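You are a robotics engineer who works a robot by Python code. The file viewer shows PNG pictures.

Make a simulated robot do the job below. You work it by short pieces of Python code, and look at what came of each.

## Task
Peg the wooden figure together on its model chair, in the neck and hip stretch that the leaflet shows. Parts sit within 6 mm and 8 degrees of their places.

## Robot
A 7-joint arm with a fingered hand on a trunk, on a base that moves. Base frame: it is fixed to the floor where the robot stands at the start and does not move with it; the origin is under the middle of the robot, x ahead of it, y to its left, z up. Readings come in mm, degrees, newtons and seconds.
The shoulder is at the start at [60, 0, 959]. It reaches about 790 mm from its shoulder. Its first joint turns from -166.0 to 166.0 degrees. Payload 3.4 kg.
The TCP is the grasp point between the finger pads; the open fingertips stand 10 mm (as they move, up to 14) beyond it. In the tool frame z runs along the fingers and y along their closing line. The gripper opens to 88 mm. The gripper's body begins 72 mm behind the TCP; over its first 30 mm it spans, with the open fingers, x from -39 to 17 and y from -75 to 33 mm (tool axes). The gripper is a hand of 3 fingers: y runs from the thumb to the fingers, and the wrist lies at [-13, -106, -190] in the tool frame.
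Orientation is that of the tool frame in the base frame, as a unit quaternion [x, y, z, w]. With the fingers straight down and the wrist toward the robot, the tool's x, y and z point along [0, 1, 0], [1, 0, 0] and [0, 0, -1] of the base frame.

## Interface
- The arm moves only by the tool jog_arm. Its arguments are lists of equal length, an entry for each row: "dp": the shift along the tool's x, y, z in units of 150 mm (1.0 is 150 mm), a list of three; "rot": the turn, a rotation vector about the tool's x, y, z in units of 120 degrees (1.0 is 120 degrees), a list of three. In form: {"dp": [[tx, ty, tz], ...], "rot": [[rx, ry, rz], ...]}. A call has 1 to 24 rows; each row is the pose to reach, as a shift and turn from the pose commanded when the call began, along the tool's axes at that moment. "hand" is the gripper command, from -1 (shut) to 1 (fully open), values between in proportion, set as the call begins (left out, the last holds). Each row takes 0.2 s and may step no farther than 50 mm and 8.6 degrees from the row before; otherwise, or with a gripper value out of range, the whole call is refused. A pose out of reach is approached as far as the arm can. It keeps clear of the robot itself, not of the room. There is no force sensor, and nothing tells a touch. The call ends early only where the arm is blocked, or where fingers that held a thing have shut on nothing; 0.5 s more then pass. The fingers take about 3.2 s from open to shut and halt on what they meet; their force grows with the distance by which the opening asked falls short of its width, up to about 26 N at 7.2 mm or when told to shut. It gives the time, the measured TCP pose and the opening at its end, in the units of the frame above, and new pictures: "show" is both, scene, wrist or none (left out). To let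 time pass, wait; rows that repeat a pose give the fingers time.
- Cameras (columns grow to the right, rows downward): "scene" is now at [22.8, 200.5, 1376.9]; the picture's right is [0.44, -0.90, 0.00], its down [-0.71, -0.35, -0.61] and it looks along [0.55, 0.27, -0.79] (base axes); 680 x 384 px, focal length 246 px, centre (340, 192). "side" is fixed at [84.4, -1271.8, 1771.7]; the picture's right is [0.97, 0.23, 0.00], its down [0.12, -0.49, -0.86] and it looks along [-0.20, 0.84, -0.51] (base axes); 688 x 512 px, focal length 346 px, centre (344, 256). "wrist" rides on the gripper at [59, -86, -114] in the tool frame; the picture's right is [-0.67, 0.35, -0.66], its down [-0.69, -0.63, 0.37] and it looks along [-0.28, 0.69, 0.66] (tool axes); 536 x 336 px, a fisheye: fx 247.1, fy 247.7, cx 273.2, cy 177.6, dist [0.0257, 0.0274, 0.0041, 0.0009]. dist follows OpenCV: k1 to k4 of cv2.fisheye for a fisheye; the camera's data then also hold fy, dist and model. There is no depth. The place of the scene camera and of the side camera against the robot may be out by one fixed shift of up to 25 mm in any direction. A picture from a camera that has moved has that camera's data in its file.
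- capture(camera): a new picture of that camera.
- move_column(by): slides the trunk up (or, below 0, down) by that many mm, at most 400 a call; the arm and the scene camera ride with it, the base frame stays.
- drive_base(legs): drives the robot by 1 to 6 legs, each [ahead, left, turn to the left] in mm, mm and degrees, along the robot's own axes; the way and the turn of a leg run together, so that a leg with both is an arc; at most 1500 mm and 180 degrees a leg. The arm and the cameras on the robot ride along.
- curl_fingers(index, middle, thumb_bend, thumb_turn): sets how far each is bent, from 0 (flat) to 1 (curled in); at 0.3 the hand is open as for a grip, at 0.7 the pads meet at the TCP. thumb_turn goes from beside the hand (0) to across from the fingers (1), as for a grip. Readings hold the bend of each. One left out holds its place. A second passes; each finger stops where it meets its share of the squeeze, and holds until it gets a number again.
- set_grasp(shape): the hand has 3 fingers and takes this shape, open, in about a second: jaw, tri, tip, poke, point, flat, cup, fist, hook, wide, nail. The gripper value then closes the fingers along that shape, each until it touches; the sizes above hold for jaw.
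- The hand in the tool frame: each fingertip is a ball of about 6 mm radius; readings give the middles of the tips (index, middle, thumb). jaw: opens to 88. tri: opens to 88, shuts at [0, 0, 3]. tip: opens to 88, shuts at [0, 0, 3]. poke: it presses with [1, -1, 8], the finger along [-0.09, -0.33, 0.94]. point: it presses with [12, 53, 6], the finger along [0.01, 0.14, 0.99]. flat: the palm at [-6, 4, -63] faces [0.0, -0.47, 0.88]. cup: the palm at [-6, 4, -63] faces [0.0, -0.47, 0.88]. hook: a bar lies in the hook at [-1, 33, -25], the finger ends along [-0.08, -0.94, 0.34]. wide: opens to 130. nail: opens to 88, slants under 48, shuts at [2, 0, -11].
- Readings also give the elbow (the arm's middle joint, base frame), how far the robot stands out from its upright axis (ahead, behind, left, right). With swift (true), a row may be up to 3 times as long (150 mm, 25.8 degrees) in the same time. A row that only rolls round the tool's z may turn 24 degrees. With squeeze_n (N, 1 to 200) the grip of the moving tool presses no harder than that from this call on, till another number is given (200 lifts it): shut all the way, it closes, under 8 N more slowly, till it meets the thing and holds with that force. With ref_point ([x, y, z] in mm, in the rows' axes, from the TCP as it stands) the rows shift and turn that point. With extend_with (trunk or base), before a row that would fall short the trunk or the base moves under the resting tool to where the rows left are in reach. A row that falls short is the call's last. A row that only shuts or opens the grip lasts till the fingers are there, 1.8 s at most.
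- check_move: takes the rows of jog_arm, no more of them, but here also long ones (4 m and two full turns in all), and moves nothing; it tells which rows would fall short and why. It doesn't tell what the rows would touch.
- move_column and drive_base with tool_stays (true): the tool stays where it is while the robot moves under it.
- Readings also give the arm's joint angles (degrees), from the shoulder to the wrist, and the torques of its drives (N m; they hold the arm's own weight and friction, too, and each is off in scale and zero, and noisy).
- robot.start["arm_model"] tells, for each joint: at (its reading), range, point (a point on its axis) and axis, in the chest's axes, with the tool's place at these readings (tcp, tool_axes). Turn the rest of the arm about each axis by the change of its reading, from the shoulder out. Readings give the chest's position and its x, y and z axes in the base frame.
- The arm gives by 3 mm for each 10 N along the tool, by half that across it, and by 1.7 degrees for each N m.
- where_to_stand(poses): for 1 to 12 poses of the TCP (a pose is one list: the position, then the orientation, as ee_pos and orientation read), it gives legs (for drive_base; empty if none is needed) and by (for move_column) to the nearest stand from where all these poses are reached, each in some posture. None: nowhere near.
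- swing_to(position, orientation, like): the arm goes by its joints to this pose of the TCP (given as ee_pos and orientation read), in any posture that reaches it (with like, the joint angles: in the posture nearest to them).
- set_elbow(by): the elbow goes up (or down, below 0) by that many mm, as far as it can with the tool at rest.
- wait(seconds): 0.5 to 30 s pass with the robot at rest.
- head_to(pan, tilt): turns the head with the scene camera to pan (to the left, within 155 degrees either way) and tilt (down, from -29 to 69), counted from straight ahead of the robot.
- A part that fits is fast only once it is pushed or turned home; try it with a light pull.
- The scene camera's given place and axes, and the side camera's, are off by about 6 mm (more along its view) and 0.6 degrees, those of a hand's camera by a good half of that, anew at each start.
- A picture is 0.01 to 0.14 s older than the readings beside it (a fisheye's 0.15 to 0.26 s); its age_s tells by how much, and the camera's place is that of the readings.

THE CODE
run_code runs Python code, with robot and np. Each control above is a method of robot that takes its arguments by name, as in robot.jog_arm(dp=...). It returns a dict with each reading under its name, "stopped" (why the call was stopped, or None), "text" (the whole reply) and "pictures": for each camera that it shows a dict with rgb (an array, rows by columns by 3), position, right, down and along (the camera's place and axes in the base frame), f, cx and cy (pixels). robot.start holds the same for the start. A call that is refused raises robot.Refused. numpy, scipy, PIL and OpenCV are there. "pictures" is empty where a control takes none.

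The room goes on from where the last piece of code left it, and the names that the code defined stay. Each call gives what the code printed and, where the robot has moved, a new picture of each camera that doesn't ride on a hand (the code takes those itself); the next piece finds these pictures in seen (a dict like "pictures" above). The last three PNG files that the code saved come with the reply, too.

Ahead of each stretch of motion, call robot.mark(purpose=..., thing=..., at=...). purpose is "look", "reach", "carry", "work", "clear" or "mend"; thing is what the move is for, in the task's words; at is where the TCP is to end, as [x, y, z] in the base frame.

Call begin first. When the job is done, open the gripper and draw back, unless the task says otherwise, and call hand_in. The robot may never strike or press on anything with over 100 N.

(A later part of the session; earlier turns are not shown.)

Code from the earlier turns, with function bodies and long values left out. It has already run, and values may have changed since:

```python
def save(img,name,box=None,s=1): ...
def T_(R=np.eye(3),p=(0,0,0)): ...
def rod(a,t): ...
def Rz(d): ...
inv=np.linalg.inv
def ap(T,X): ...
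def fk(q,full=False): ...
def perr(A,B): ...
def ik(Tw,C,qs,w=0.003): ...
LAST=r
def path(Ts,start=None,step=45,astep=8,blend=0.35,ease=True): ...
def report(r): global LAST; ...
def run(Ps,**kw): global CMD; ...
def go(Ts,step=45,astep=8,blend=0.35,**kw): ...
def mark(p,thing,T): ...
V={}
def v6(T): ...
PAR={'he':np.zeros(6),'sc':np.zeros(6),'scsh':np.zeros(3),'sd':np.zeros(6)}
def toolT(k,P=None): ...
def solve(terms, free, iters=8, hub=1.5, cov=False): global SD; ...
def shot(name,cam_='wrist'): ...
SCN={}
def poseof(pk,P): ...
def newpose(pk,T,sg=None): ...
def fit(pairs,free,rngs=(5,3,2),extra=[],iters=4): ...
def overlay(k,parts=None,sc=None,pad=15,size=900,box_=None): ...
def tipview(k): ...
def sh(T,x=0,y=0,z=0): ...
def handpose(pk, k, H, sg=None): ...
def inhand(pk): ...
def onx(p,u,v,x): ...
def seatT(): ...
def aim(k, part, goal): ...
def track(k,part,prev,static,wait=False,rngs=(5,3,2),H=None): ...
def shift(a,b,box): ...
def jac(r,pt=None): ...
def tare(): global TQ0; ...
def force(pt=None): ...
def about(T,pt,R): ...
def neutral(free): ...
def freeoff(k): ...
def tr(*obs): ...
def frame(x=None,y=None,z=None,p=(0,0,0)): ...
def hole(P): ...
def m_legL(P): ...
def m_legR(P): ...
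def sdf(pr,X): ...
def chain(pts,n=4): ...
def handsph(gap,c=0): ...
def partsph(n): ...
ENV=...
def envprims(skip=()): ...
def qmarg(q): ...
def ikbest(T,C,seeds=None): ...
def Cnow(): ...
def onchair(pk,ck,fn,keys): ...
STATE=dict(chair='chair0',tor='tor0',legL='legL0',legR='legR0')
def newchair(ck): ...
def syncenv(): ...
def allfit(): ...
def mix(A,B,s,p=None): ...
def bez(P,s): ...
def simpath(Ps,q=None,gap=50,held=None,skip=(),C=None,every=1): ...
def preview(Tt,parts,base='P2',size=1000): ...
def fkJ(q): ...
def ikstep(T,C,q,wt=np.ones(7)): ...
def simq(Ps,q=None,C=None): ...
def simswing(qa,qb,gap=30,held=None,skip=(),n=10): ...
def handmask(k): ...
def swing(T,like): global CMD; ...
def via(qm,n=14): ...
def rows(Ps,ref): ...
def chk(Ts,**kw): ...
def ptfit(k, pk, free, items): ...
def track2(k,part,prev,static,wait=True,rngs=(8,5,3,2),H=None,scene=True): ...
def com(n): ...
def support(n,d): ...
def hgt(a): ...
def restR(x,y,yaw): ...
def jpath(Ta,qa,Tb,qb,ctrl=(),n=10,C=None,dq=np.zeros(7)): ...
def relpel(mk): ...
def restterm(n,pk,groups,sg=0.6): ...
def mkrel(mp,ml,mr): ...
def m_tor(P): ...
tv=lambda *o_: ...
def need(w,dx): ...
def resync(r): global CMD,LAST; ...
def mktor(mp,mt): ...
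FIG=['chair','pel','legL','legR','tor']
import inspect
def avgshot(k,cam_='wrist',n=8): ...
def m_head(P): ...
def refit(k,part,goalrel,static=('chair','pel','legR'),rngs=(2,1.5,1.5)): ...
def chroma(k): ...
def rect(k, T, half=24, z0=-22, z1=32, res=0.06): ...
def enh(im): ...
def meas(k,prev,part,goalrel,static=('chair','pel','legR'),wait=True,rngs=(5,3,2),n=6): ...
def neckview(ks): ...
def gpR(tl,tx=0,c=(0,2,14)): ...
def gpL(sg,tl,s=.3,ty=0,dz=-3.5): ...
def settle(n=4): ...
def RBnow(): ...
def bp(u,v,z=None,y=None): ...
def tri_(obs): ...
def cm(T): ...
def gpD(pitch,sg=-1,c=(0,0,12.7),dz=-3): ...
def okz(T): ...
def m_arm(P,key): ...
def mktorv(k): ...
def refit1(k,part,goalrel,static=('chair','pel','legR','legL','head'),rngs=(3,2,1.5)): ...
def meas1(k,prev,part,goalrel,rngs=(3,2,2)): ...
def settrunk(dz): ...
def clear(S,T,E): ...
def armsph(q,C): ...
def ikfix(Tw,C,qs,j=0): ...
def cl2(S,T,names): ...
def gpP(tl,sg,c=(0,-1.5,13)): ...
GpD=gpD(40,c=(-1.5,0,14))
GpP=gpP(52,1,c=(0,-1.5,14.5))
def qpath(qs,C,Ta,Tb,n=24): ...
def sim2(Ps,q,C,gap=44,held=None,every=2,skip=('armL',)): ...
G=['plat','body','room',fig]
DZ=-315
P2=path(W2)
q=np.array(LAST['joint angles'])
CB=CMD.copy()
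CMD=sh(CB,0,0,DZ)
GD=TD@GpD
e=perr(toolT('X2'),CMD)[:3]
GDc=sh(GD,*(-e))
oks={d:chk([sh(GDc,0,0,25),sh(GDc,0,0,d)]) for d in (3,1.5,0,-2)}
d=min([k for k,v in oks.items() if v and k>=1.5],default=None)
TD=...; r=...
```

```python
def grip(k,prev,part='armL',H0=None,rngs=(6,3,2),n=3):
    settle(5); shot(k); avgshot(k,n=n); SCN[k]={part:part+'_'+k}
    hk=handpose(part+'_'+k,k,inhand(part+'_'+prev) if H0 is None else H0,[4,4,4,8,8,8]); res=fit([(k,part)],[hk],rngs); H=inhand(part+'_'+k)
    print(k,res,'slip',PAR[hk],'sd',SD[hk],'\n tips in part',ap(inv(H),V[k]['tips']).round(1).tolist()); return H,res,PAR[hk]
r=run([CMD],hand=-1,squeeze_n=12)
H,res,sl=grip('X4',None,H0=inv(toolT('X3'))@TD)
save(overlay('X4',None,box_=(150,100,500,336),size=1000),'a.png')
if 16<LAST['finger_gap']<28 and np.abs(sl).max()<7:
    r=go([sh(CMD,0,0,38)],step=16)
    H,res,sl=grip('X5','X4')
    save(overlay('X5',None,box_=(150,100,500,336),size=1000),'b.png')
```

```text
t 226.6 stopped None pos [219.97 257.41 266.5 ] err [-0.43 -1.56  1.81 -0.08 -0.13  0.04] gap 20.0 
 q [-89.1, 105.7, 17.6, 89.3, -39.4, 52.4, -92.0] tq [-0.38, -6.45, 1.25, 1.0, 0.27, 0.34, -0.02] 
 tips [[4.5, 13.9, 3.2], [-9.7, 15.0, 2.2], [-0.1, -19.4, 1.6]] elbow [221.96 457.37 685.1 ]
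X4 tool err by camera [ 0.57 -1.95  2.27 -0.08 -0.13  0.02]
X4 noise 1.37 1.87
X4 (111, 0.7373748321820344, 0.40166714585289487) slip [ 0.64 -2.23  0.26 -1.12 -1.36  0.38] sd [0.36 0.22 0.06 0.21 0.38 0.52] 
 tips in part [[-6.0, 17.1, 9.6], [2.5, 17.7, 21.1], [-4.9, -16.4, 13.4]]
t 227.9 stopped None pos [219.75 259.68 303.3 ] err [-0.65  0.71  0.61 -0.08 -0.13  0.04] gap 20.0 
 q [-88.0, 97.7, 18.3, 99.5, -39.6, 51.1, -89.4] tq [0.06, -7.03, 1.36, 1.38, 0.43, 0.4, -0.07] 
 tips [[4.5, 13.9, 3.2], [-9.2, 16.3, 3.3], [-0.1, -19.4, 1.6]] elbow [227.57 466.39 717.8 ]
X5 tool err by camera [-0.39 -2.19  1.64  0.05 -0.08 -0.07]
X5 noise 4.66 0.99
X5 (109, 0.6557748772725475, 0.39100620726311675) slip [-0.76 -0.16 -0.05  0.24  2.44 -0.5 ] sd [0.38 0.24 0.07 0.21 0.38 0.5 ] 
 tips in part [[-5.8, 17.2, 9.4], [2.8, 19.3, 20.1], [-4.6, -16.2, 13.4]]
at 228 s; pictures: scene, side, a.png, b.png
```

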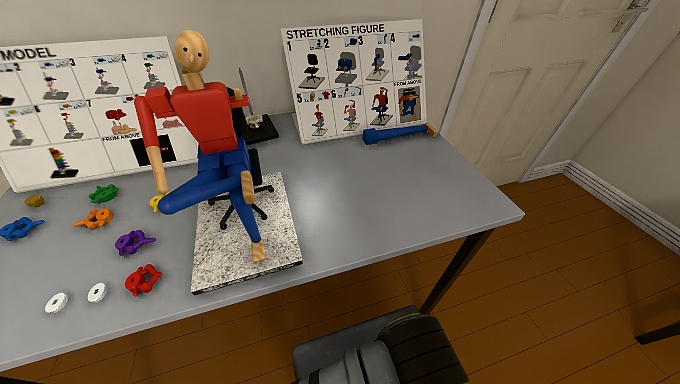

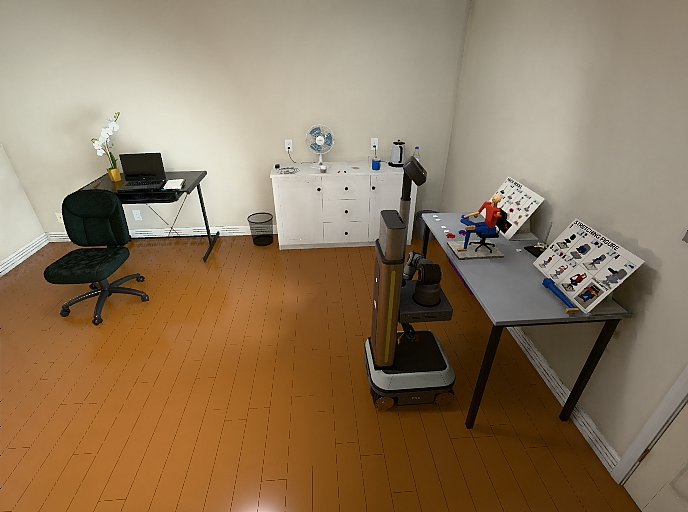

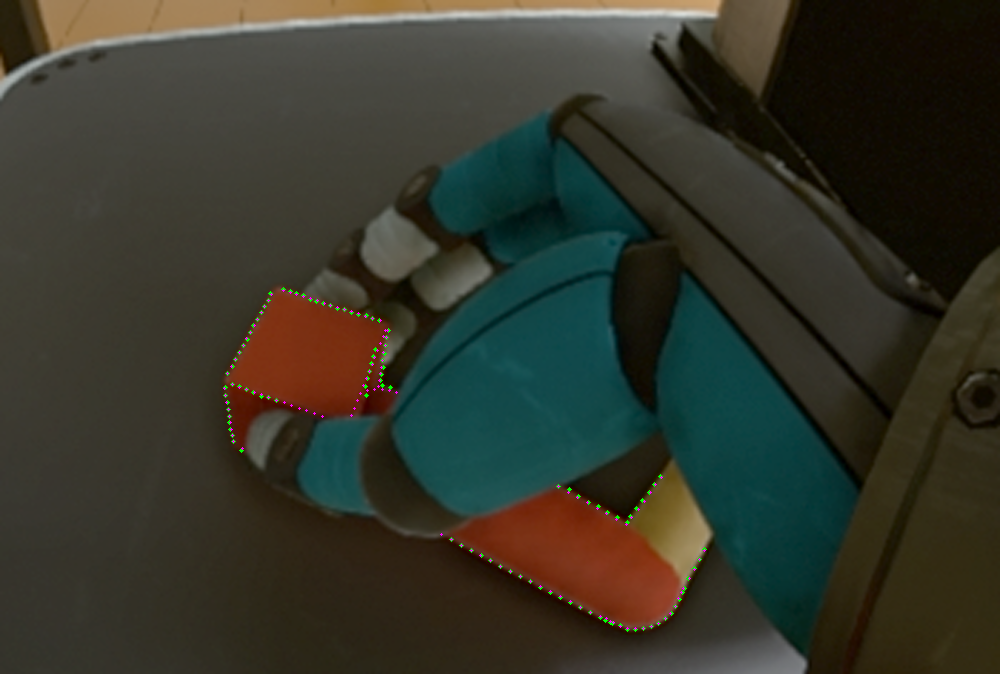

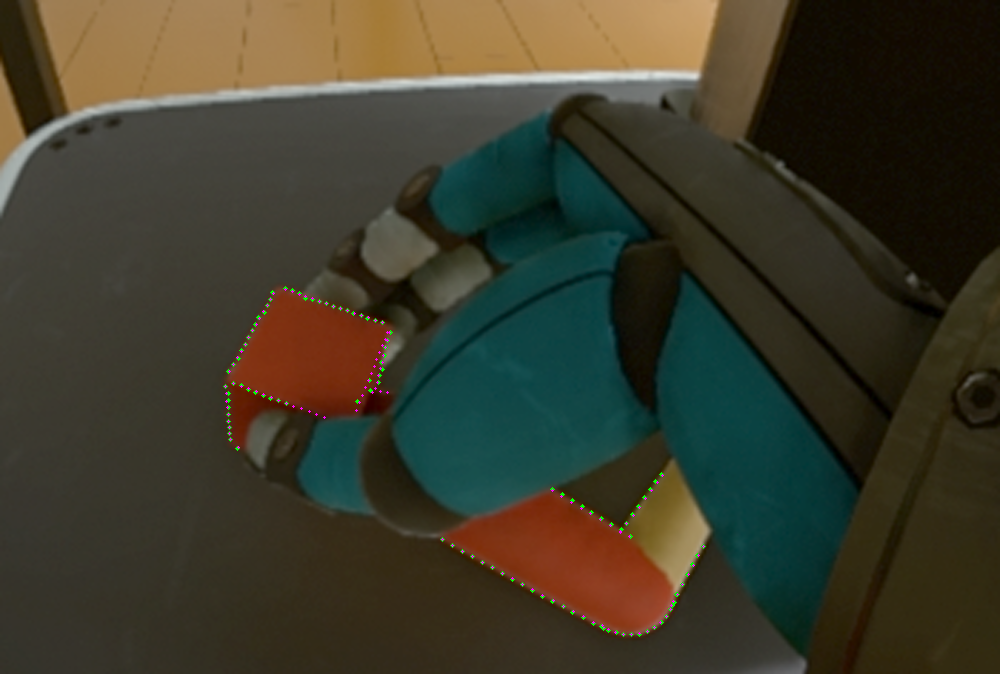

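```python
TS=T_(Rz(-25),[665,200,781]); SET=TS@inv(H)
print('part vs column',cl2(partsph('armL'),sh(CMD,0,0,150)@H,['body']))
mark('mend','left arm',SET)
CB=CMD.copy(); r=robot.move_column(by=-DZ); CMD=sh(CB,0,0,-DZ); report(r); print(r['chest position'],r['trunk travel left (down, up)'])
H,res,sl=grip('X6','X5')
save(overlay('X6',None,box_=(150,100,500,336),size=1000),'b.png')
C0=Cnow().copy(); settrunk(0)
SET=TS@inv(H); S1=sh(SET,0,0,30)
qS,e=ik(S1,C0,np.array([16,48,5,130,-20,-55,-76.])); print(qS.round(),e)
WB=qpath([LAST['joint angles'],(-90,70,15,68,-36,36,-80),(-75,32,12,72,-30,22,-80),(-25,15,8,98,-24,-10,-78),qS],C0,CMD,S1,n=36)
Pb=path(WB); print(len(Pb)); q=sim2(Pb,LAST['joint angles'],C0,gap=21,held=('armL',H)); chk(WB)
```

```text
part vs column [42.8]
t 232.6 stopped None pos [219.13 256.41 619.2 ] err [-1.28 -2.55  1.51 -0.08 -0.13  0.04] gap 20.0 
 q [-88.4, 97.3, 18.1, 99.8, -39.0, 50.8, -89.6] tq [-0.25, -7.13, 1.52, 1.76, 0.4, 0.4, 0.01] 
 tips [[4.5, 13.9, 3.2], [-9.2, 16.3, 3.3], [-0.1, -19.4, 1.6]] elbow [ 222.06  469.51 1033.  ]
[98.7, 255.5, 1098.7] [-572.0, 18.0]
X6 tool err by camera [-0.35 -0.3   0.65 -0.01 -0.13 -0.06]
X6 noise 1.1 1.05
X6 (112, 0.7301804235617723, 0.3282442843934526) slip [-0.06 -0.12  0.17 -0.17  0.51 -0.4 ] sd [0.37 0.23 0.06 0.2  0.35 0.54] 
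 tips in part [[-6.0, 17.3, 9.2], [2.5, 19.4, 20.0], [-4.5, -16.1, 13.1]]
[ 19.  46.   7. 132. -30. -57. -68.] 0.00010083894280429622
48
0 [218. 285. 612.] [-88.  96.  18.  97. -39.  51. -89.] 0.0 hand [ 76.  58. 168. 590.] arm [ 13.  52. 203. 550.] ('part', array([242.,  41., 202., 585.]))
2 [212. 372. 599.] [-88.  92.  18.  90. -39.  48. -87.] 0.0 hand [ 89.  78. 171. 627.] arm [ 23.  99. 209. 550.] ('part', array([254.,  48., 213., 629.]))
4 [205. 461. 603.] [-89.  88.  18.  84. -40.  46. -85.] 0.0 hand [115. 128. 174. 660.] arm [ 22. 104. 217. 550.] ('part', array([256., 133., 216., 677.]))
6 [200. 547. 624.] [-89.  84.  18.  79. -40.  44. -83.] 0.0 hand [140. 194. 176. 694.] arm [ 22. 104. 217. 550.] ('part', array([268., 226., 210., 726.]))
8 [197. 628. 660.] [-89.  79.  18.  74. -40.  41. -81.] 0.0 hand [173. 263. 180. 727.] arm [ 22. 104. 217. 550.] ('part', array([292., 306., 198., 773.]))
10 [197. 700. 711.] [-88.  74.  19.  70. -41.  39. -79.] 0.0 hand [211. 304. 188. 759.] arm [ 24. 105. 222. 550.] ('part', array([322., 374., 184., 817.]))
12 [201. 762. 774.] [-87.  69.  19.  67. -41.  37. -78.] 0.0 hand [247. 332. 182. 786.] arm [ 26. 105. 237. 550.] ('part', array([357., 435., 177., 857.]))
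14 [213. 811. 847.] [-86.  62.  19.  65. -41.  35. -77.] 0.0 hand [274. 352. 186. 808.] arm [ 30. 105. 264. 550.] ('part', array([394., 486., 177., 888.]))
16 [233. 845. 927.] [-83.  55.  20.  65. -41.  32. -76.] 0.0 hand [282. 362. 214. 823.] arm [ 36. 105. 294. 550.] ('part', array([427., 527., 205., 911.]))
18 [ 263.  863. 1008.] [-80.  48.  20.  66. -40.  30. -76.] 0.0 hand [284. 366. 246. 830.] arm [ 44. 105. 301. 550.] ('part', array([449., 555., 239., 924.]))
20 [ 307.  864. 1085.] [-75.  40.  20.  69. -39.  27. -76.] 0.0 hand [280. 365. 283. 824.] arm [ 55. 105. 301. 550.] ('part', array([466., 566., 283., 922.]))
22 [ 364.  850. 1151.] [-69.  32.  20.  72. -38.  23. -76.] 0.0 hand [276. 364. 327. 806.] arm [ 67. 105. 301. 550.] ('part', array([477., 570., 327., 906.]))
24 [ 433.  822. 1200.] [-62.  25.  19.  76. -36.  19. -76.] 0.0 hand [250. 370. 368. 275.] arm [ 79. 105. 301. 550.] ('part', array([452., 577., 369., 874.]))
26 [ 505.  781. 1230.] [-54.  20.  17.  80. -33.  14. -76.] 0.0 hand [240. 383. 398. 236.] arm [ 90. 105. 301. 550.] ('part', array([436., 589., 400., 831.]))
28 [ 577.  731. 1244.] [-47.  17.  14.  84. -31.   8. -76.] 0.0 hand [249. 400. 402. 189.] arm [ 98. 105. 301. 252.] ('part', array([438., 607., 402., 263.]))
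30 [ 644.  672. 1243.] [-40.  15.  12.  88. -30.   3. -75.] 0.0 hand [273. 420. 354. 134.] arm [ 99. 105. 301. 190.] ('part', array([456., 626., 349., 228.]))
32 [ 702.  607. 1227.] [-34.  14.   8.  93. -29.  -3. -74.] 0.0 hand [309. 440. 295.  79.] arm [ 99. 105. 301. 135.] ('part', array([484., 647., 290., 194.]))
34 [ 748.  537. 1197.] [-29.  15.   4.  98. -28. -10. -73.] 0.0 hand [340. 460. 232.  34.] arm [ 99. 105. 301.  82.] ('part', array([491., 667., 227., 162.]))
36 [ 781.  468. 1153.] [-24.  17.   1. 103. -28. -17. -72.] 0.0 hand [323. 476. 175.  36.] arm [ 99. 105. 272.  40.] ('part', array([484., 684., 173., 147.]))
38 [ 797.  400. 1098.] [-18.  20.  -2. 108. -28. -24. -70.] 0.0 hand [297. 486. 138.  40.] arm [ 99. 105. 225.  34.] ('part', array([473., 694., 137., 140.]))
40 [ 794.  339. 1034.] [-13.  25.  -4. 113. -28. -32. -68.] 0.0 hand [263. 484.  79.  52.] arm [ 99. 105. 189.  60.] ('part', array([450., 694.,  79., 120.]))
42 [774. 285. 967.] [ -8.  30.  -6. 119. -28. -40. -65.] 0.0 hand [220. 466.  66.  47.] arm [ 99. 105. 186.  47.] ('part', array([415., 678.,  68.,  98.]))
44 [734. 241. 900.] [ -3.  36.  -6. 124. -29. -49. -62.] 0.0 hand [168. 432. 105.  59.] arm [ 99. 105. 156.  53.] ('part', array([371., 644.,  96.,  86.]))
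46 [678. 211. 839.] [  2.  43.  -7. 131. -29. -59. -59.] 0.0 hand [108. 382.  46.  80.] arm [ 99. 105. 105.  79.] ('part', array([317., 592.,  43., 104.]))
47 [661. 205. 825.] [  4.  45.  -7. 132. -29. -61. -58.] 0.0 hand [ 93. 368.  32.  88.] arm [ 99. 105.  93.  88.] ('part', array([302., 577.,  30., 116.]))
48 rows: every row is in reach
at 233 s; pictures: scene, side, b.png
```

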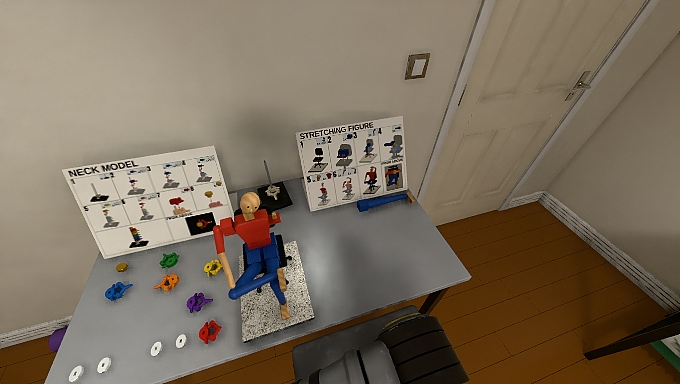

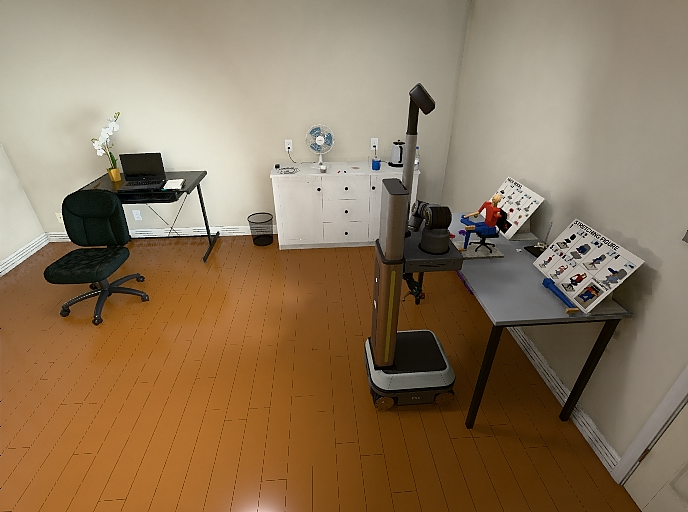

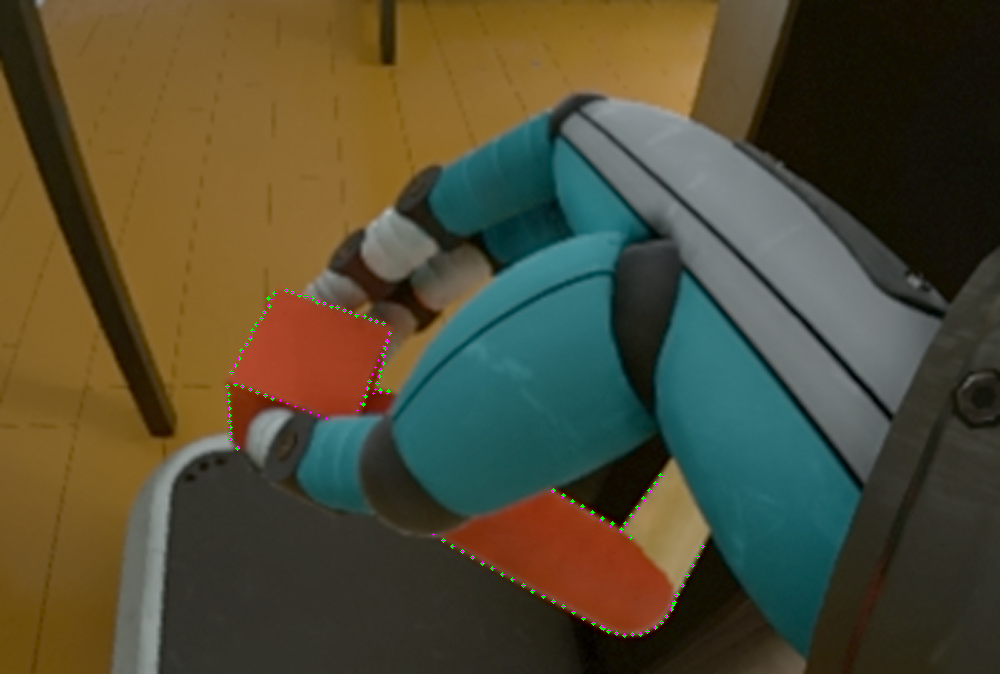

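```python
TS=T_(Rz(-25),[665,175,781]); SET=TS@inv(H); S1=sh(SET,0,0,30)
qS,e=ik(S1,C0,np.array([20,46,5,130,-25,-55,-72.])); print(qS.round(),e)
WB=qpath([LAST['joint angles'],(-90,66,15,76,-36,40,-82),(-72,14,12,94,-30,42,-80),(-12,-4,8,106,-26,26,-76),(16,20,6,120,-27,-18,-73),qS],C0,CMD,S1,n=36)
Pb=path(WB); print(len(Pb)); q=sim2(Pb,LAST['joint angles'],C0,gap=21,held=('armL',H)); chk(WB)
```

```text
[ 23.  46.   6. 131. -36. -56. -66.] 0.00010075481799862954
46
0 [219. 285. 614.] [-88.  96.  18.  97. -39.  51. -89.] 0.0 hand [ 74.  58. 167. 588.] arm [ 13.  53. 203. 550.] ('part', array([240.,  42., 200., 584.]))
2 [214. 373. 607.] [-88.  91.  18.  92. -40.  49. -87.] 0.0 hand [ 85.  80. 169. 625.] arm [ 24. 100. 211. 550.] ('part', array([246.,  49., 207., 625.]))
4 [210. 460. 616.] [-88.  86.  18.  87. -40.  47. -85.] 0.0 hand [106. 130. 170. 658.] arm [ 24. 105. 214. 550.] ('part', array([243., 130., 205., 670.]))
6 [206. 544. 642.] [-88.  80.  18.  82. -40.  45. -83.] 0.0 hand [132. 193. 173. 691.] arm [ 24. 105. 214. 550.] ('part', array([252., 221., 196., 716.]))
8 [204. 621. 684.] [-88.  75.  19.  79. -41.  43. -82.] 0.0 hand [166. 258. 181. 723.] arm [ 25. 105. 216. 550.] ('part', array([271., 303., 185., 760.]))
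10 [204. 688. 741.] [-87.  68.  19.  76. -41.  42. -80.] 0.0 hand [204. 297. 180. 754.] arm [ 26. 105. 229. 550.] ('part', array([298., 365., 174., 801.]))
12 [210. 740. 811.] [-86.  61.  20.  75. -41.  41. -79.] 0.0 hand [232. 319. 179. 780.] arm [ 28. 105. 255. 550.] ('part', array([328., 416., 171., 835.]))
14 [223. 773. 891.] [-84.  52.  20.  76. -40.  41. -78.] 0.0 hand [250. 328. 200. 797.] arm [ 33. 105. 291. 550.] ('part', array([355., 453., 189., 856.]))
16 [251. 780. 973.] [-81.  41.  21.  80. -39.  41. -77.] 0.0 hand [243. 324. 229. 800.] arm [ 40. 105. 301. 550.] ('part', array([364., 471., 220., 857.]))
18 [ 298.  761. 1045.] [-76.  29.  21.  86. -37.  42. -78.] 0.0 hand [227. 312. 251. 784.] arm [ 51. 105. 301. 550.] ('part', array([356., 475., 245., 833.]))
20 [ 358.  725. 1098.] [-69.  18.  19.  92. -33.  43. -78.] 0.0 hand [214. 303. 274. 754.] arm [ 60. 105. 301. 550.] ('part', array([340., 478., 274., 257.]))
22 [ 423.  681. 1137.] [-63.  10.  16.  96. -30.  43. -79.] 0.0 hand [201. 306. 303. 228.] arm [ 70. 105. 301. 550.] ('part', array([332., 488., 309., 224.]))
24 [ 488.  630. 1169.] [-58.   4.  12.  99. -28.  42. -80.] 0.0 hand [180. 319. 335. 184.] arm [ 77. 105. 301. 550.] ('part', array([336., 506., 340., 180.]))
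26 [ 550.  572. 1194.] [-53.  -1.   7. 100. -28.  41. -79.] 0.0 hand [180. 338. 360. 144.] arm [ 73. 105. 301. 214.] ('part', array([352., 526., 365., 142.]))
28 [ 606.  507. 1212.] [-48.  -4.   1. 102. -28.  39. -77.] 0.0 hand [197. 361. 336. 100.] arm [ 75. 105. 301. 182.] ('part', array([377., 552., 328.,  97.]))
30 [ 655.  434. 1220.] [-42.  -6.  -4. 103. -29.  36. -76.] 0.0 hand [229. 386. 308.  83.] arm [ 82. 105. 301. 159.] ('part', array([407., 581., 304.,  86.]))
32 [ 698.  358. 1215.] [-37.  -5. -10. 105. -30.  31. -74.] 0.0 hand [266. 413. 280.  92.] arm [ 91. 105. 301. 148.] ('part', array([436., 614., 279., 124.]))
34 [ 732.  281. 1188.] [-31.  -2. -16. 107. -28.  22. -74.] 0.0 hand [309. 440. 245. 118.] arm [ 98. 105. 301. 148.] ('part', array([449., 647., 250., 166.]))
36 [ 754.  213. 1137.] [-25.   3. -21. 111. -16.  10. -83.] 0.0 hand [324. 460. 213. 161.] arm [ 99. 105. 301. 160.] ('part', array([441., 670., 207., 197.]))
38 [ 761.  159. 1068.] [  21.   11.   18.  115.    6.   -3. -107.] 0.0 hand [286. 467. 162. 168.] arm [ 99. 105. 278. 185.] ('part', array([420., 676., 155., 198.]))
40 [749. 129. 987.] [  41.   24.   34.  120.   -7.  -16. -101.] 0.0 hand [240. 456. 132. 118.] arm [ 99. 105. 254. 149.] ('part', array([392., 664., 126., 155.]))
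42 [720. 134. 905.] [ 50.  38.  37. 125. -18. -28. -97.] 0.0 hand [172. 425. 108. 102.] arm [ 99. 105. 174. 100.] ('part', array([361., 634., 107.,  90.]))
44 [674. 169. 839.] [ 56.  53.  37. 130. -31. -39. -94.] 0.0 hand [107. 380.  45.  95.] arm [ 99. 105. 108.  91.] ('part', array([315., 590.,  43.,  97.]))
45 [661. 180. 825.] [ 58.  57.  37. 131. -35. -41. -93.] 0.0 hand [ 93. 367.  32.  98.] arm [ 96. 105.  93.  96.] ('part', array([302., 577.,  30., 113.]))
46 rows: every row is in reach
at 233 s; pictures: scene, side
```

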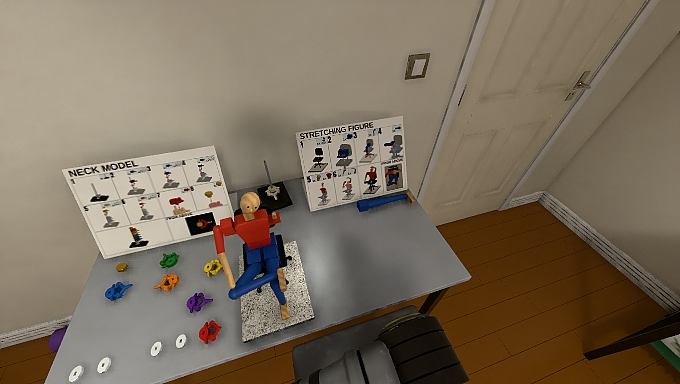

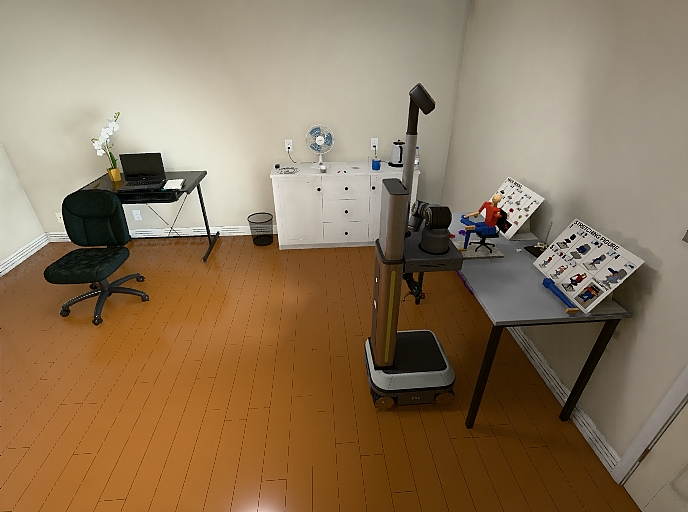

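```python
def evalpath(Pb,q,C,gap=21,held=None,skip=('armL',),i0=0,i1=None):
    q=np.array(q,float); Q=[q]; fig=[n for n in ENV if n not in ('plat','body','room')+tuple(skip)]; S=handsph(gap); cl=[]; em=0
    if held: S=np.concatenate([S,np.c_[ap(held[1],partsph(held[0])[:,:3]),partsph(held[0])[:,3]]])
    Ef=[x for x in envprims() if x[0] in fig]; Er=[x for x in envprims() if x[0]=='room']
    for i,T in enumerate(Pb):
        q,e=ikstep(T,C,q); Q.append(q); em=max(em,e)
        if i>=i0 and i<len(Pb)+(i1 or 0): cl.append([min(clear(S,T,Ef)[0],clear(armsph(q,C),np.eye(4),Ef)[0]),clear(S,T,Er)[0]])
    Q=np.array(Q); j=np.argmin(np.abs(Q[:,5]))
    return len(Pb),'dq',np.abs(np.diff(Q,axis=0)).max(0).round(),'clear',np.min(cl,0).round(),'err',round(em,1),'end',Q[-1].round(),'cross',j,Q[j].round()
cands={}
for nm,v in dict(a=[(-75,30,14,74,-33,28,-80),(-25,12,8,86,-28,0,-76),(14,20,4,106,-30,-22,-70)],
                 b=[(-75,28,16,80,-36,26,-78),(-28,10,6,88,-30,-4,-74),(12,18,0,108,-32,-24,-68)],
                 c=[(-75,26,16,82,-36,30,-78),(-30,10,4,88,-30,8,-74),(6,16,-8,106,-32,-18,-66)],
                 d=[(-75,26,16,84,-36,24,-78),(-32,9,4,92,-30,0,-74),(6,15,-8,108,-32,-22,-66)]).items():
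    qS,e=ik(S1,C0,np.array([10,46,-8,130,-32,-58,-58.]))
    W_=qpath([LAST['joint angles'],(-90,68,17,74,-39,37,-80),*v,qS],C0,CMD,S1,n=36); cands[nm]=W_
    print(nm,*evalpath(path(W_),LAST['joint angles'],C0,held=('armL',H),i0=22,i1=-3))
```

```text
a 54 dq [5. 4. 1. 3. 1. 5. 1.] clear [82. 94.] err 0.0 end [ 22.  46.   5. 131. -36. -57. -65.] cross 35 [-24.  12.   9.  86. -25.   0. -79.]
b 54 dq [4. 5. 2. 3. 1. 5. 1.] clear [ 84. 100.] err 0.0 end [ 14.  45.  -3. 131. -35. -60. -60.] cross 32 [-36.  11.   9.  86. -29.   1. -77.]
c 54 dq [6. 5. 2. 3. 2. 5. 2.] clear [ 78. 100.] err 0.0 end [ 23.  46.   6. 131. -36. -56. -66.] cross 39 [-11.  10.   1.  93. -21.  -1. -81.]
d 54 dq [4. 5. 2. 3. 1. 5. 1.] clear [ 81. 102.] err 0.0 end [ 13.  45.  -3. 131. -35. -60. -60.] cross 34 [-29.   9.   6.  92. -27.  -0. -77.]
at 233 s; pictures: none, as the robot has not moved
```

```python
WB=cands['d']; Pb=path(WB,step=47.5,astep=8.3); print(len(Pb))
ok=chk(Pb[:24],step=60,astep=12,ease=False) and chk(WB)
if ok:
    r=run(Pb[:24])
    if r['stopped'] is None:
        H,res,sl=grip('X7','X6',rngs=(4,3,2))
        save(overlay('X7',None,box_=(0,0,536,336),size=1000),'a.png')
        print(evalpath(Pb[24:48],LAST['joint angles'],Cnow(),held=('armL',H)))
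        if np.abs(sl).max()<8 and chk(Pb[24:48],step=60,astep=12,ease=False):
            r=run(Pb[24:48])
            if r['stopped'] is None:
                H,res,sl=grip('X8','X7',rngs=(4,3,2)); SCN['X8'].update({n:STATE[n] for n in FIG})
                save(overlay('X8',None,box_=(0,0,536,336),size=1300),'b.png')
```

```text
51
19 rows: every row is in reach
54 rows: every row is in reach
t 238.4 stopped None pos [ 462.3   767.06 1209.3 ] err [-2.55 -1.94  3.69 -0.04 -0.08  0.12] gap 20.0 
 q [-56.1, 14.9, 18.3, 88.6, -35.3, 16.4, -76.2] tq [-0.6, -7.42, 0.13, -7.33, -0.25, -0.39, 0.02] 
 tips [[4.5, 13.9, 3.2], [-9.2, 16.3, 3.3], [-0.1, -19.4, 1.6]] elbow [ 278.33  303.76 1341.6 ]
X7 tool err by camera [-3.11 -2.29  2.38 -0.05  0.04  0.01]
X7 noise 1.52 2.06
X7 (104, 0.6276614710099941, 0.32764373307740624) slip [ 1.01  0.32  0.14 -0.37 -2.97  0.85] sd [0.37 0.23 0.06 0.22 0.39 0.58] 
 tips in part [[-6.2, 17.0, 9.5], [2.8, 18.9, 19.9], [-5.1, -16.5, 13.1]]
(24, 'dq', array([4., 4., 2., 3., 1., 5., 1.]), 'clear', array([ 84., 105.]), 'err', np.float64(0.0), 'end', array([ 12.,  35.,  -6., 124., -34., -48., -61.]), 'cross', np.int64(8), array([-28.,   9.,   7.,  92., -29.,  -0., -76.]))
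19 rows: every row is in reach
t 244.0 stopped None pos [725.96 121.01 912.6 ] err [-0.12 -2.09  7.71  0.15 -0.05 -0.08] gap 20.0 
 q [26.0, 34.2, 7.7, 124.1, -34.9, -43.7, -67.0] tq [0.12, -7.78, 0.3, -4.34, -0.01, -0.49, 0.04] 
 tips [[4.5, 13.9, 3.2], [-9.8, 15.1, 2.6], [-0.1, -19.4, 1.6]] elbow [ 389.92  144.28 1295.2 ]
X8 tool err by camera [-0.39 -2.16  5.99  0.21 -0.07 -0.02]
X8 noise 1.11 0.92
X8 (105, 0.7843017907186932, 0.3597089517736314) slip [-0.07  0.17 -0.11  0.61  0.41 -0.47] sd [0.37 0.23 0.07 0.21 0.39 0.54] 
 tips in part [[-6.4, 16.8, 9.4], [2.4, 17.8, 20.7], [-5.0, -16.5, 13.4]]
at 244 s; pictures: scene, side, a.png, b.png
```

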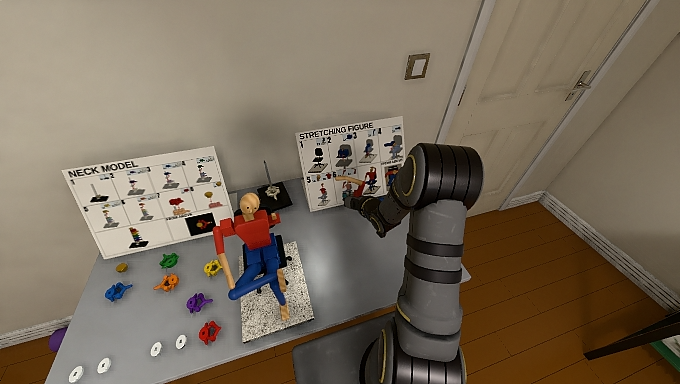

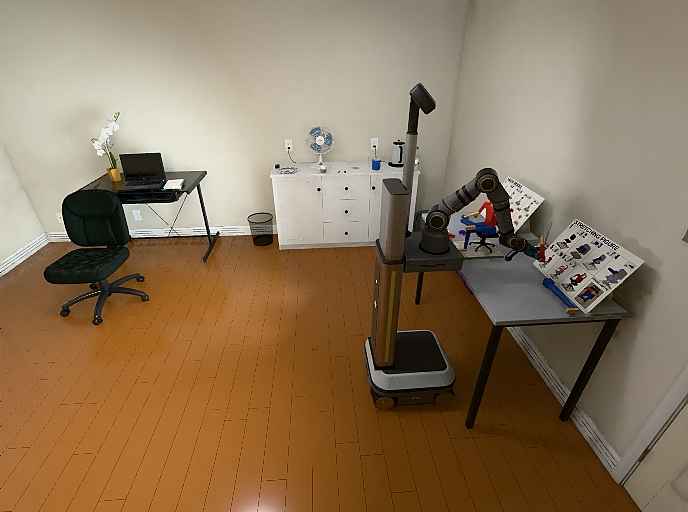

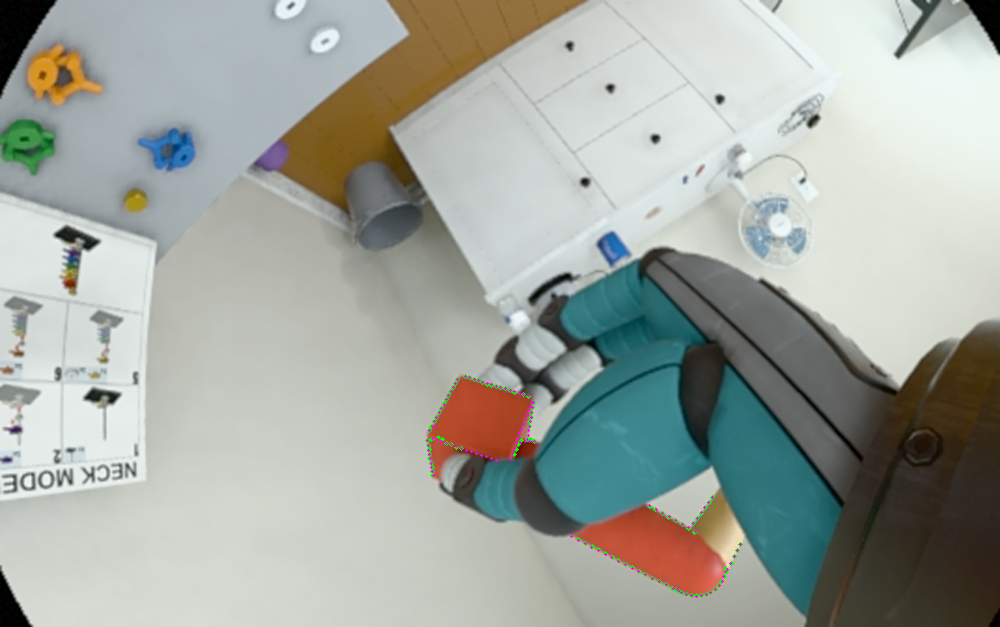

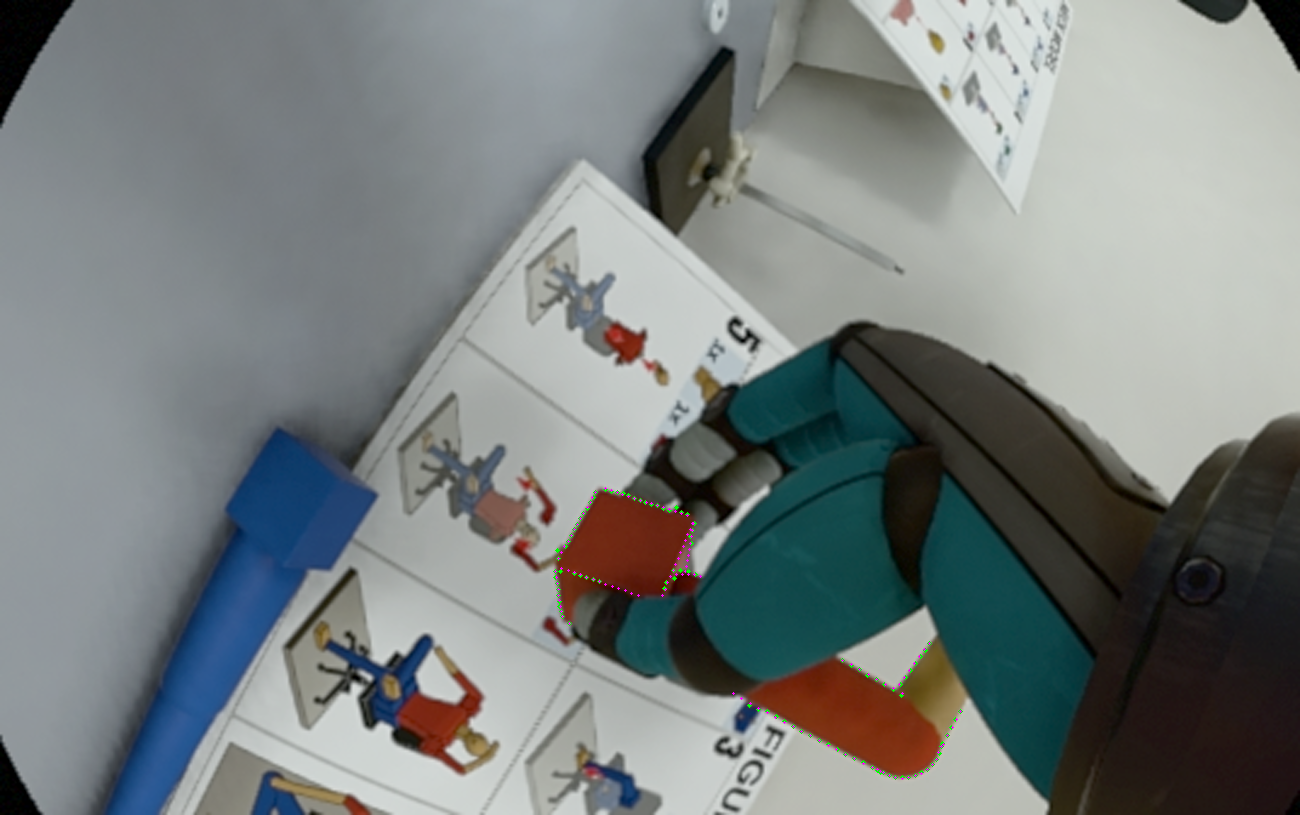

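```python
TS=T_(Rz(-25),[690,140,781]); SET=TS@inv(H); S1=sh(SET,0,2,12-6)
# regrasp rehearsal
ENV['armL']=TS; A1=SET@T_(p=[0,0,-62]); B=TS@GpP; B1=B@T_(p=[0,0,-55])
Mid=mix(A1,B1,.5); Mid[:3,3]=ap(TS,[-45,-45,58])
W_=[S1,SET,A1,Mid,B1,B]; EA=[x for x in envprims() if x[0]=='armL']
q=simq(path([S1,SET]))[0]; print(q)
for T in path([A1,Mid,B1,B],start=SET,step=15):
    q,e=ikstep(T,C0,q); print(ap(inv(TS),T[:3,3]).round(),q.round(),round(e,1),clear(handsph(48),T,EA),cl2(handsph(48)[handsph(48)[:,2]<-20],T,['room','plat']))
if chk([S1,sh(S1,0,0,-20)]):
    mark('mend','left arm',SET)
    r=go([sh(S1,5,-3,35),S1],step=35)
    H,res,sl=grip('X9','X8',rngs=(3,2)); shot('SX9','scene'); SCN['SX9']={n:STATE[n] for n in FIG}; SCN['SX9']['armL']='armL_X9'
    print(fit([('SX9',n) for n in FIG],['v_SX9'],(3,2)))
    print('by readings',v6(inv(TS)@poseof('armL_X9',PAR)))
    save(overlay('SX9',['armL'],pad=25),'b.png'); save(overlay('X9',None,box_=(0,0,536,336),size=1200),'a.png')
```

```text
[ 30.  53.   8. 120. -45. -50. -62.]
[-13.   3.  20.] [ 30.  51.   8. 122. -44. -50. -62.] 0.0 (7.4, 'armL', [0.0, -30.0, 3.0]) [23.2, 115.6]
[-24.   3.  30.] [ 30.  49.   8. 126. -43. -51. -63.] 0.0 (9.8, 'armL', [0.0, -30.0, 3.0]) [32.7, 105.5]
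[-35.   3.  39.] [ 30.  46.   9. 129. -43. -51. -63.] 0.0 (19.8, 'armL', [0.0, -30.0, 3.0]) [42.2, 95.8]
[-45.   2.  48.] [ 30.  44.   9. 132. -42. -52. -64.] 0.0 (29.0, 'armL', [0.0, -30.0, 3.0]) [50.5, 87.8]
[-50.  -1.  53.] [ 32.  42.   9. 134. -43. -52. -61.] 0.0 (35.5, 'armL', [0.0, -30.0, 3.0]) [57.4, 83.7]
[-52.  -5.  55.] [ 35.  41.  11. 134. -45. -50. -52.] 0.0 (38.1, 'armL', [-9.0, 30.0, 3.0]) [58.3, 83.8]
[-51. -11.  56.] [ 38.  41.  12. 133. -48. -49. -44.] 0.0 (30.9, 'armL', [-9.0, 30.0, 3.0]) [57.5, 85.2]
[-50. -17.  56.] [ 40.  41.  13. 132. -51. -48. -35.] 0.0 (23.8, 'armL', [-9.0, 30.0, 3.0]) [56.8, 86.9]
[-49. -23.  57.] [ 43.  41.  14. 131. -54. -47. -26.] 0.0 (16.9, 'armL', [-9.0, 30.0, 3.0]) [56.3, 89.0]
[-48. -29.  57.] [ 46.  42.  15. 130. -57. -46. -17.] 0.0 (10.9, 'armL', [-9.0, 30.0, 3.0]) [56.0, 91.4]
[-46. -34.  57.] [ 48.  42.  15. 129. -60. -45.  -8.] 0.0 (6.1, 'armL', [-9.0, 30.0, 3.0]) [55.8, 94.7]
[-44. -39.  57.] [ 51.  43.  16. 127. -63. -45.   1.] 0.0 (3.0, 'armL', [-9.0, 30.0, 3.0]) [55.6, 98.9]
[-41. -42.  57.] [ 52.  44.  17. 125. -65. -44.  10.] 0.0 (1.4, 'armL', [-9.0, 34.0, -18.0]) [55.4, 103.9]
[-37. -44.  57.] [ 54.  45.  18. 124. -67. -43.  19.] 0.0 (1.9, 'armL', [6.0, 30.0, 3.0]) [55.1, 109.5]
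[-32. -45.  56.] [ 55.  47.  18. 122. -69. -42.  28.] 0.0 (-2.3, 'armL', [6.0, 30.0, 3.0]) [54.9, 115.5]
[-26. -46.  55.] [ 56.  49.  19. 120. -71. -42.  36.] 0.0 (-3.2, 'armL', [6.0, 30.0, 3.0]) [54.7, 121.9]
[-20. -46.  54.] [ 57.  50.  20. 118. -73. -41.  45.] 0.0 (0.7, 'armL', [6.0, 30.0, 3.0]) [54.7, 127.9]
[-15. -46.  54.] [ 58.  52.  20. 116. -74. -40.  53.] 0.0 (6.8, 'armL', [6.0, 30.0, 3.0]) [54.9, 133.6]
[ -9. -46.  53.] [ 58.  54.  21. 114. -75. -40.  62.] 0.0 (13.6, 'armL', [6.0, 30.0, 3.0]) [55.2, 138.9]
[ -4. -45.  52.] [ 59.  55.  21. 112. -76. -39.  70.] 0.0 (19.9, 'armL', [6.0, 30.0, 3.0]) [54.2, 143.3]
[ -0. -41.  47.] [ 59.  57.  22. 111. -76. -39.  75.] 0.0 (21.8, 'armL', [6.0, 30.0, 3.0]) [46.4, 145.1]
[  1. -32.  40.] [ 58.  59.  22. 110. -74. -38.  72.] 0.0 (18.3, 'armL', [0.0, -30.0, 3.0]) [39.2, 145.5]
[  1. -20.  31.] [ 57.  61.  23. 109. -71. -38.  70.] 0.0 (9.6, 'armL', [0.0, -30.0, 3.0]) [30.1, 144.9]
[ 1. -9. 22.] [ 55.  63.  23. 109. -68. -38.  67.] 0.0 (8.3, 'armL', [0.0, -30.0, 3.0]) [21.1, 145.1]
[ 1. -3. 18.] [ 54.  64.  23. 108. -67. -38.  65.] 0.0 (8.3, 'armL', [0.0, -30.0, 3.0]) [16.6, 145.4]
4 rows: every row is in reach
t 246.1 stopped None pos [685.81 144.53 806.9 ] err [ 0.08 -2.61  5.23 -0.17  0.14  0.04] gap 19.6 
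 q [29.6, 50.8, 7.7, 120.9, -44.8, -49.1, -60.4] tq [-0.33, -8.08, 0.65, -2.72, 0.06, -0.53, -0.05] 
 tips [[5.5, 14.9, 3.1], [-8.7, 16.2, 2.9], [0.3, -18.8, 2.2]] elbow [ 431.16  110.34 1237.2 ]
X9 tool err by camera [-0.25 -2.06  3.12 -0.08  0.1  -0.07]
X9 noise 1.13 2.26
X9 (103, 0.9013001239578422, 0.47405301438042075) slip [ 0.21 -0.05 -0.13 -1.17 -0.34  0.5 ] sd [0.38 0.24 0.07 0.23 0.4  0.59] 
 tips in part [[-7.1, 17.8, 9.3], [2.0, 18.5, 20.2], [-5.0, -16.1, 12.5]]
(316, 0.815357732538535, 0.382137268264808)
by readings [-0.01 -0.24  8.99 -1.29 -0.29  0.44]
at 246 s; pictures: scene, side, b.png, a.png
```

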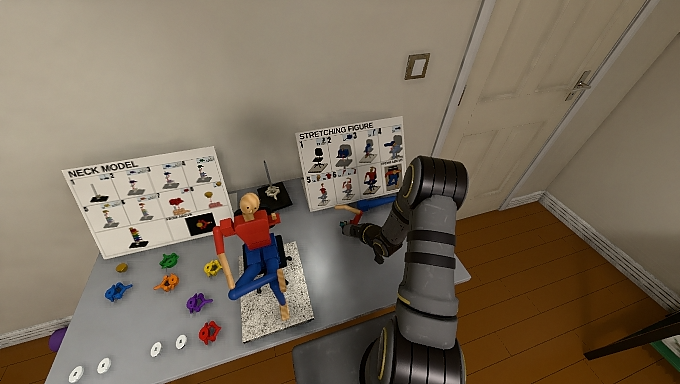

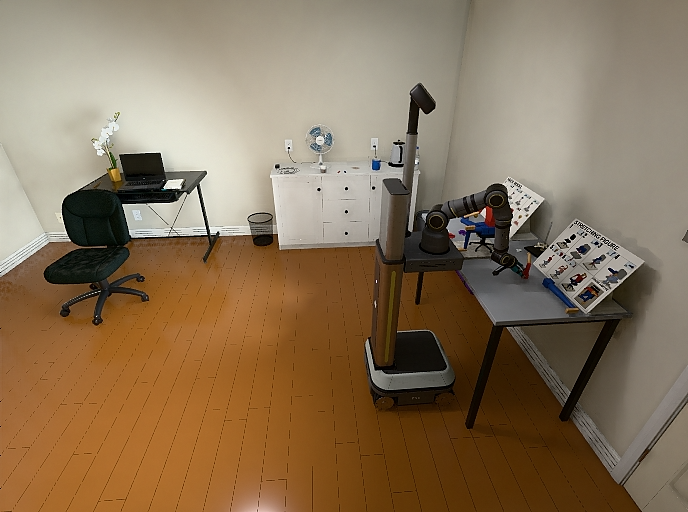

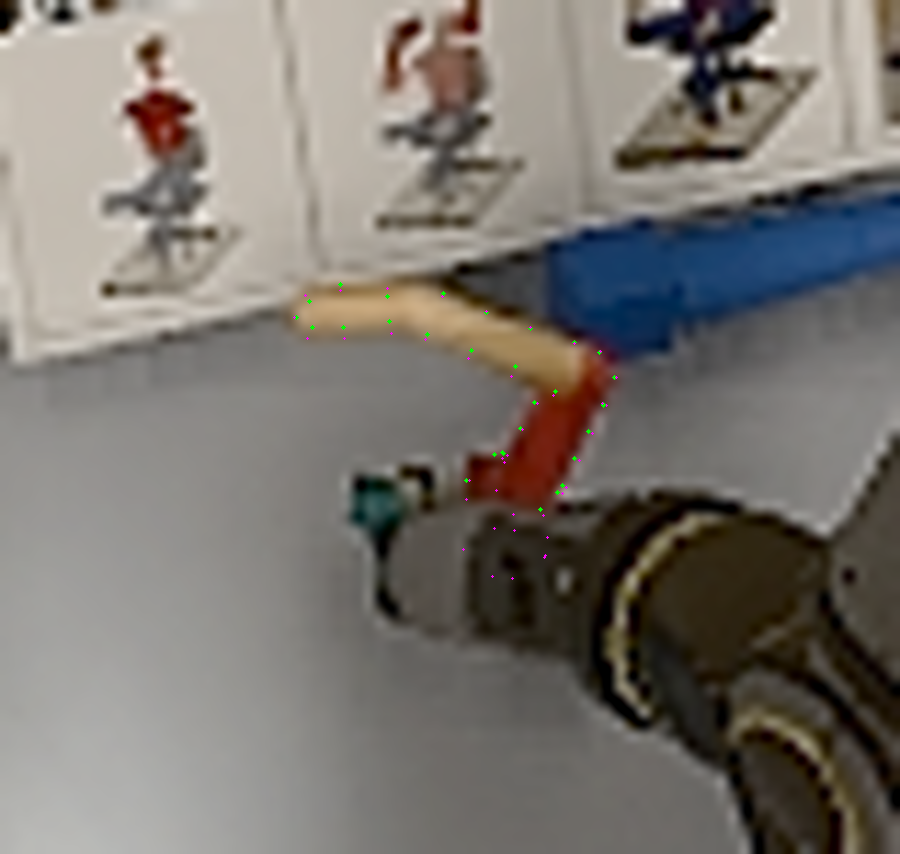

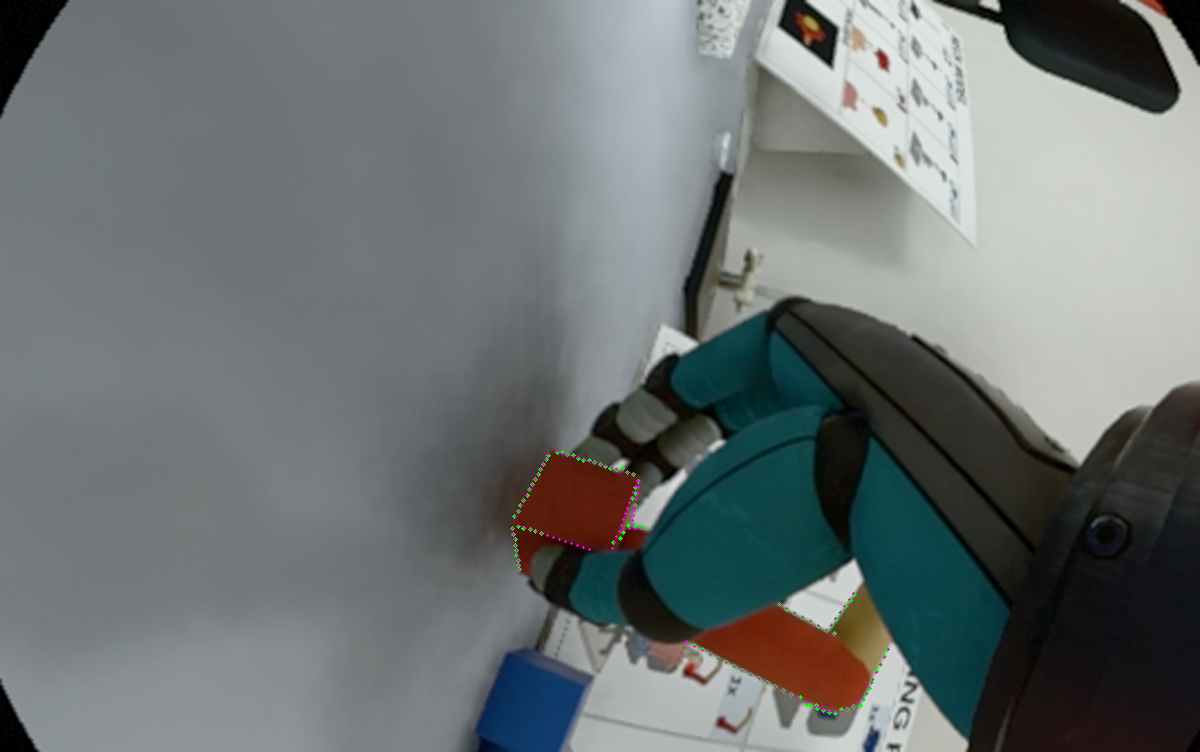

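```python
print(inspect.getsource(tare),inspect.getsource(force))
tare()
T1=about(CMD,poseof('armL_X9',PAR)[:3,3],rod(TS[:3,0],np.radians(0.7)))
r=run([sh(T1,0,0,-z) for z in (4,7.5,10,12)])
print('force',force())
H,res,sl=grip('X10','X9',rngs=(3,2)); print('by readings',v6(inv(TS)@poseof('armL_X10',PAR)))
save(overlay('X10',None,box_=(100,100,450,336),size=1200),'a.png')
```

```text
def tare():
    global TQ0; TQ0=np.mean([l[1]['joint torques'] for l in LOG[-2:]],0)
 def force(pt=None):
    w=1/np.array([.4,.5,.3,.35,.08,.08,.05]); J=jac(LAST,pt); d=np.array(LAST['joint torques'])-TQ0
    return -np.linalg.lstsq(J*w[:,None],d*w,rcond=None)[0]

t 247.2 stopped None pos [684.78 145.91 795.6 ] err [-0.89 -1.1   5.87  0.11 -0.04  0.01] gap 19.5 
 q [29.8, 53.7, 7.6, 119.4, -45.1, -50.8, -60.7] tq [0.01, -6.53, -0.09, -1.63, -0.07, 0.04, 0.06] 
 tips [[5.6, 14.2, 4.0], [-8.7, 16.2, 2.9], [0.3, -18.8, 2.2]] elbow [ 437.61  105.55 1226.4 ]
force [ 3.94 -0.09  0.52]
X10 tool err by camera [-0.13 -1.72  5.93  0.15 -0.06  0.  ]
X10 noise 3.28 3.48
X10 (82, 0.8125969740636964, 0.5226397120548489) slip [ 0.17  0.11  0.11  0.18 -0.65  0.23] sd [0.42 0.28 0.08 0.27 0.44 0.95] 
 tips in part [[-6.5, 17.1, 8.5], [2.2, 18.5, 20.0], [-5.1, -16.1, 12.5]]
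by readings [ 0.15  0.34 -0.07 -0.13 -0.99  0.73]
at 247 s; pictures: scene, side, a.png
```

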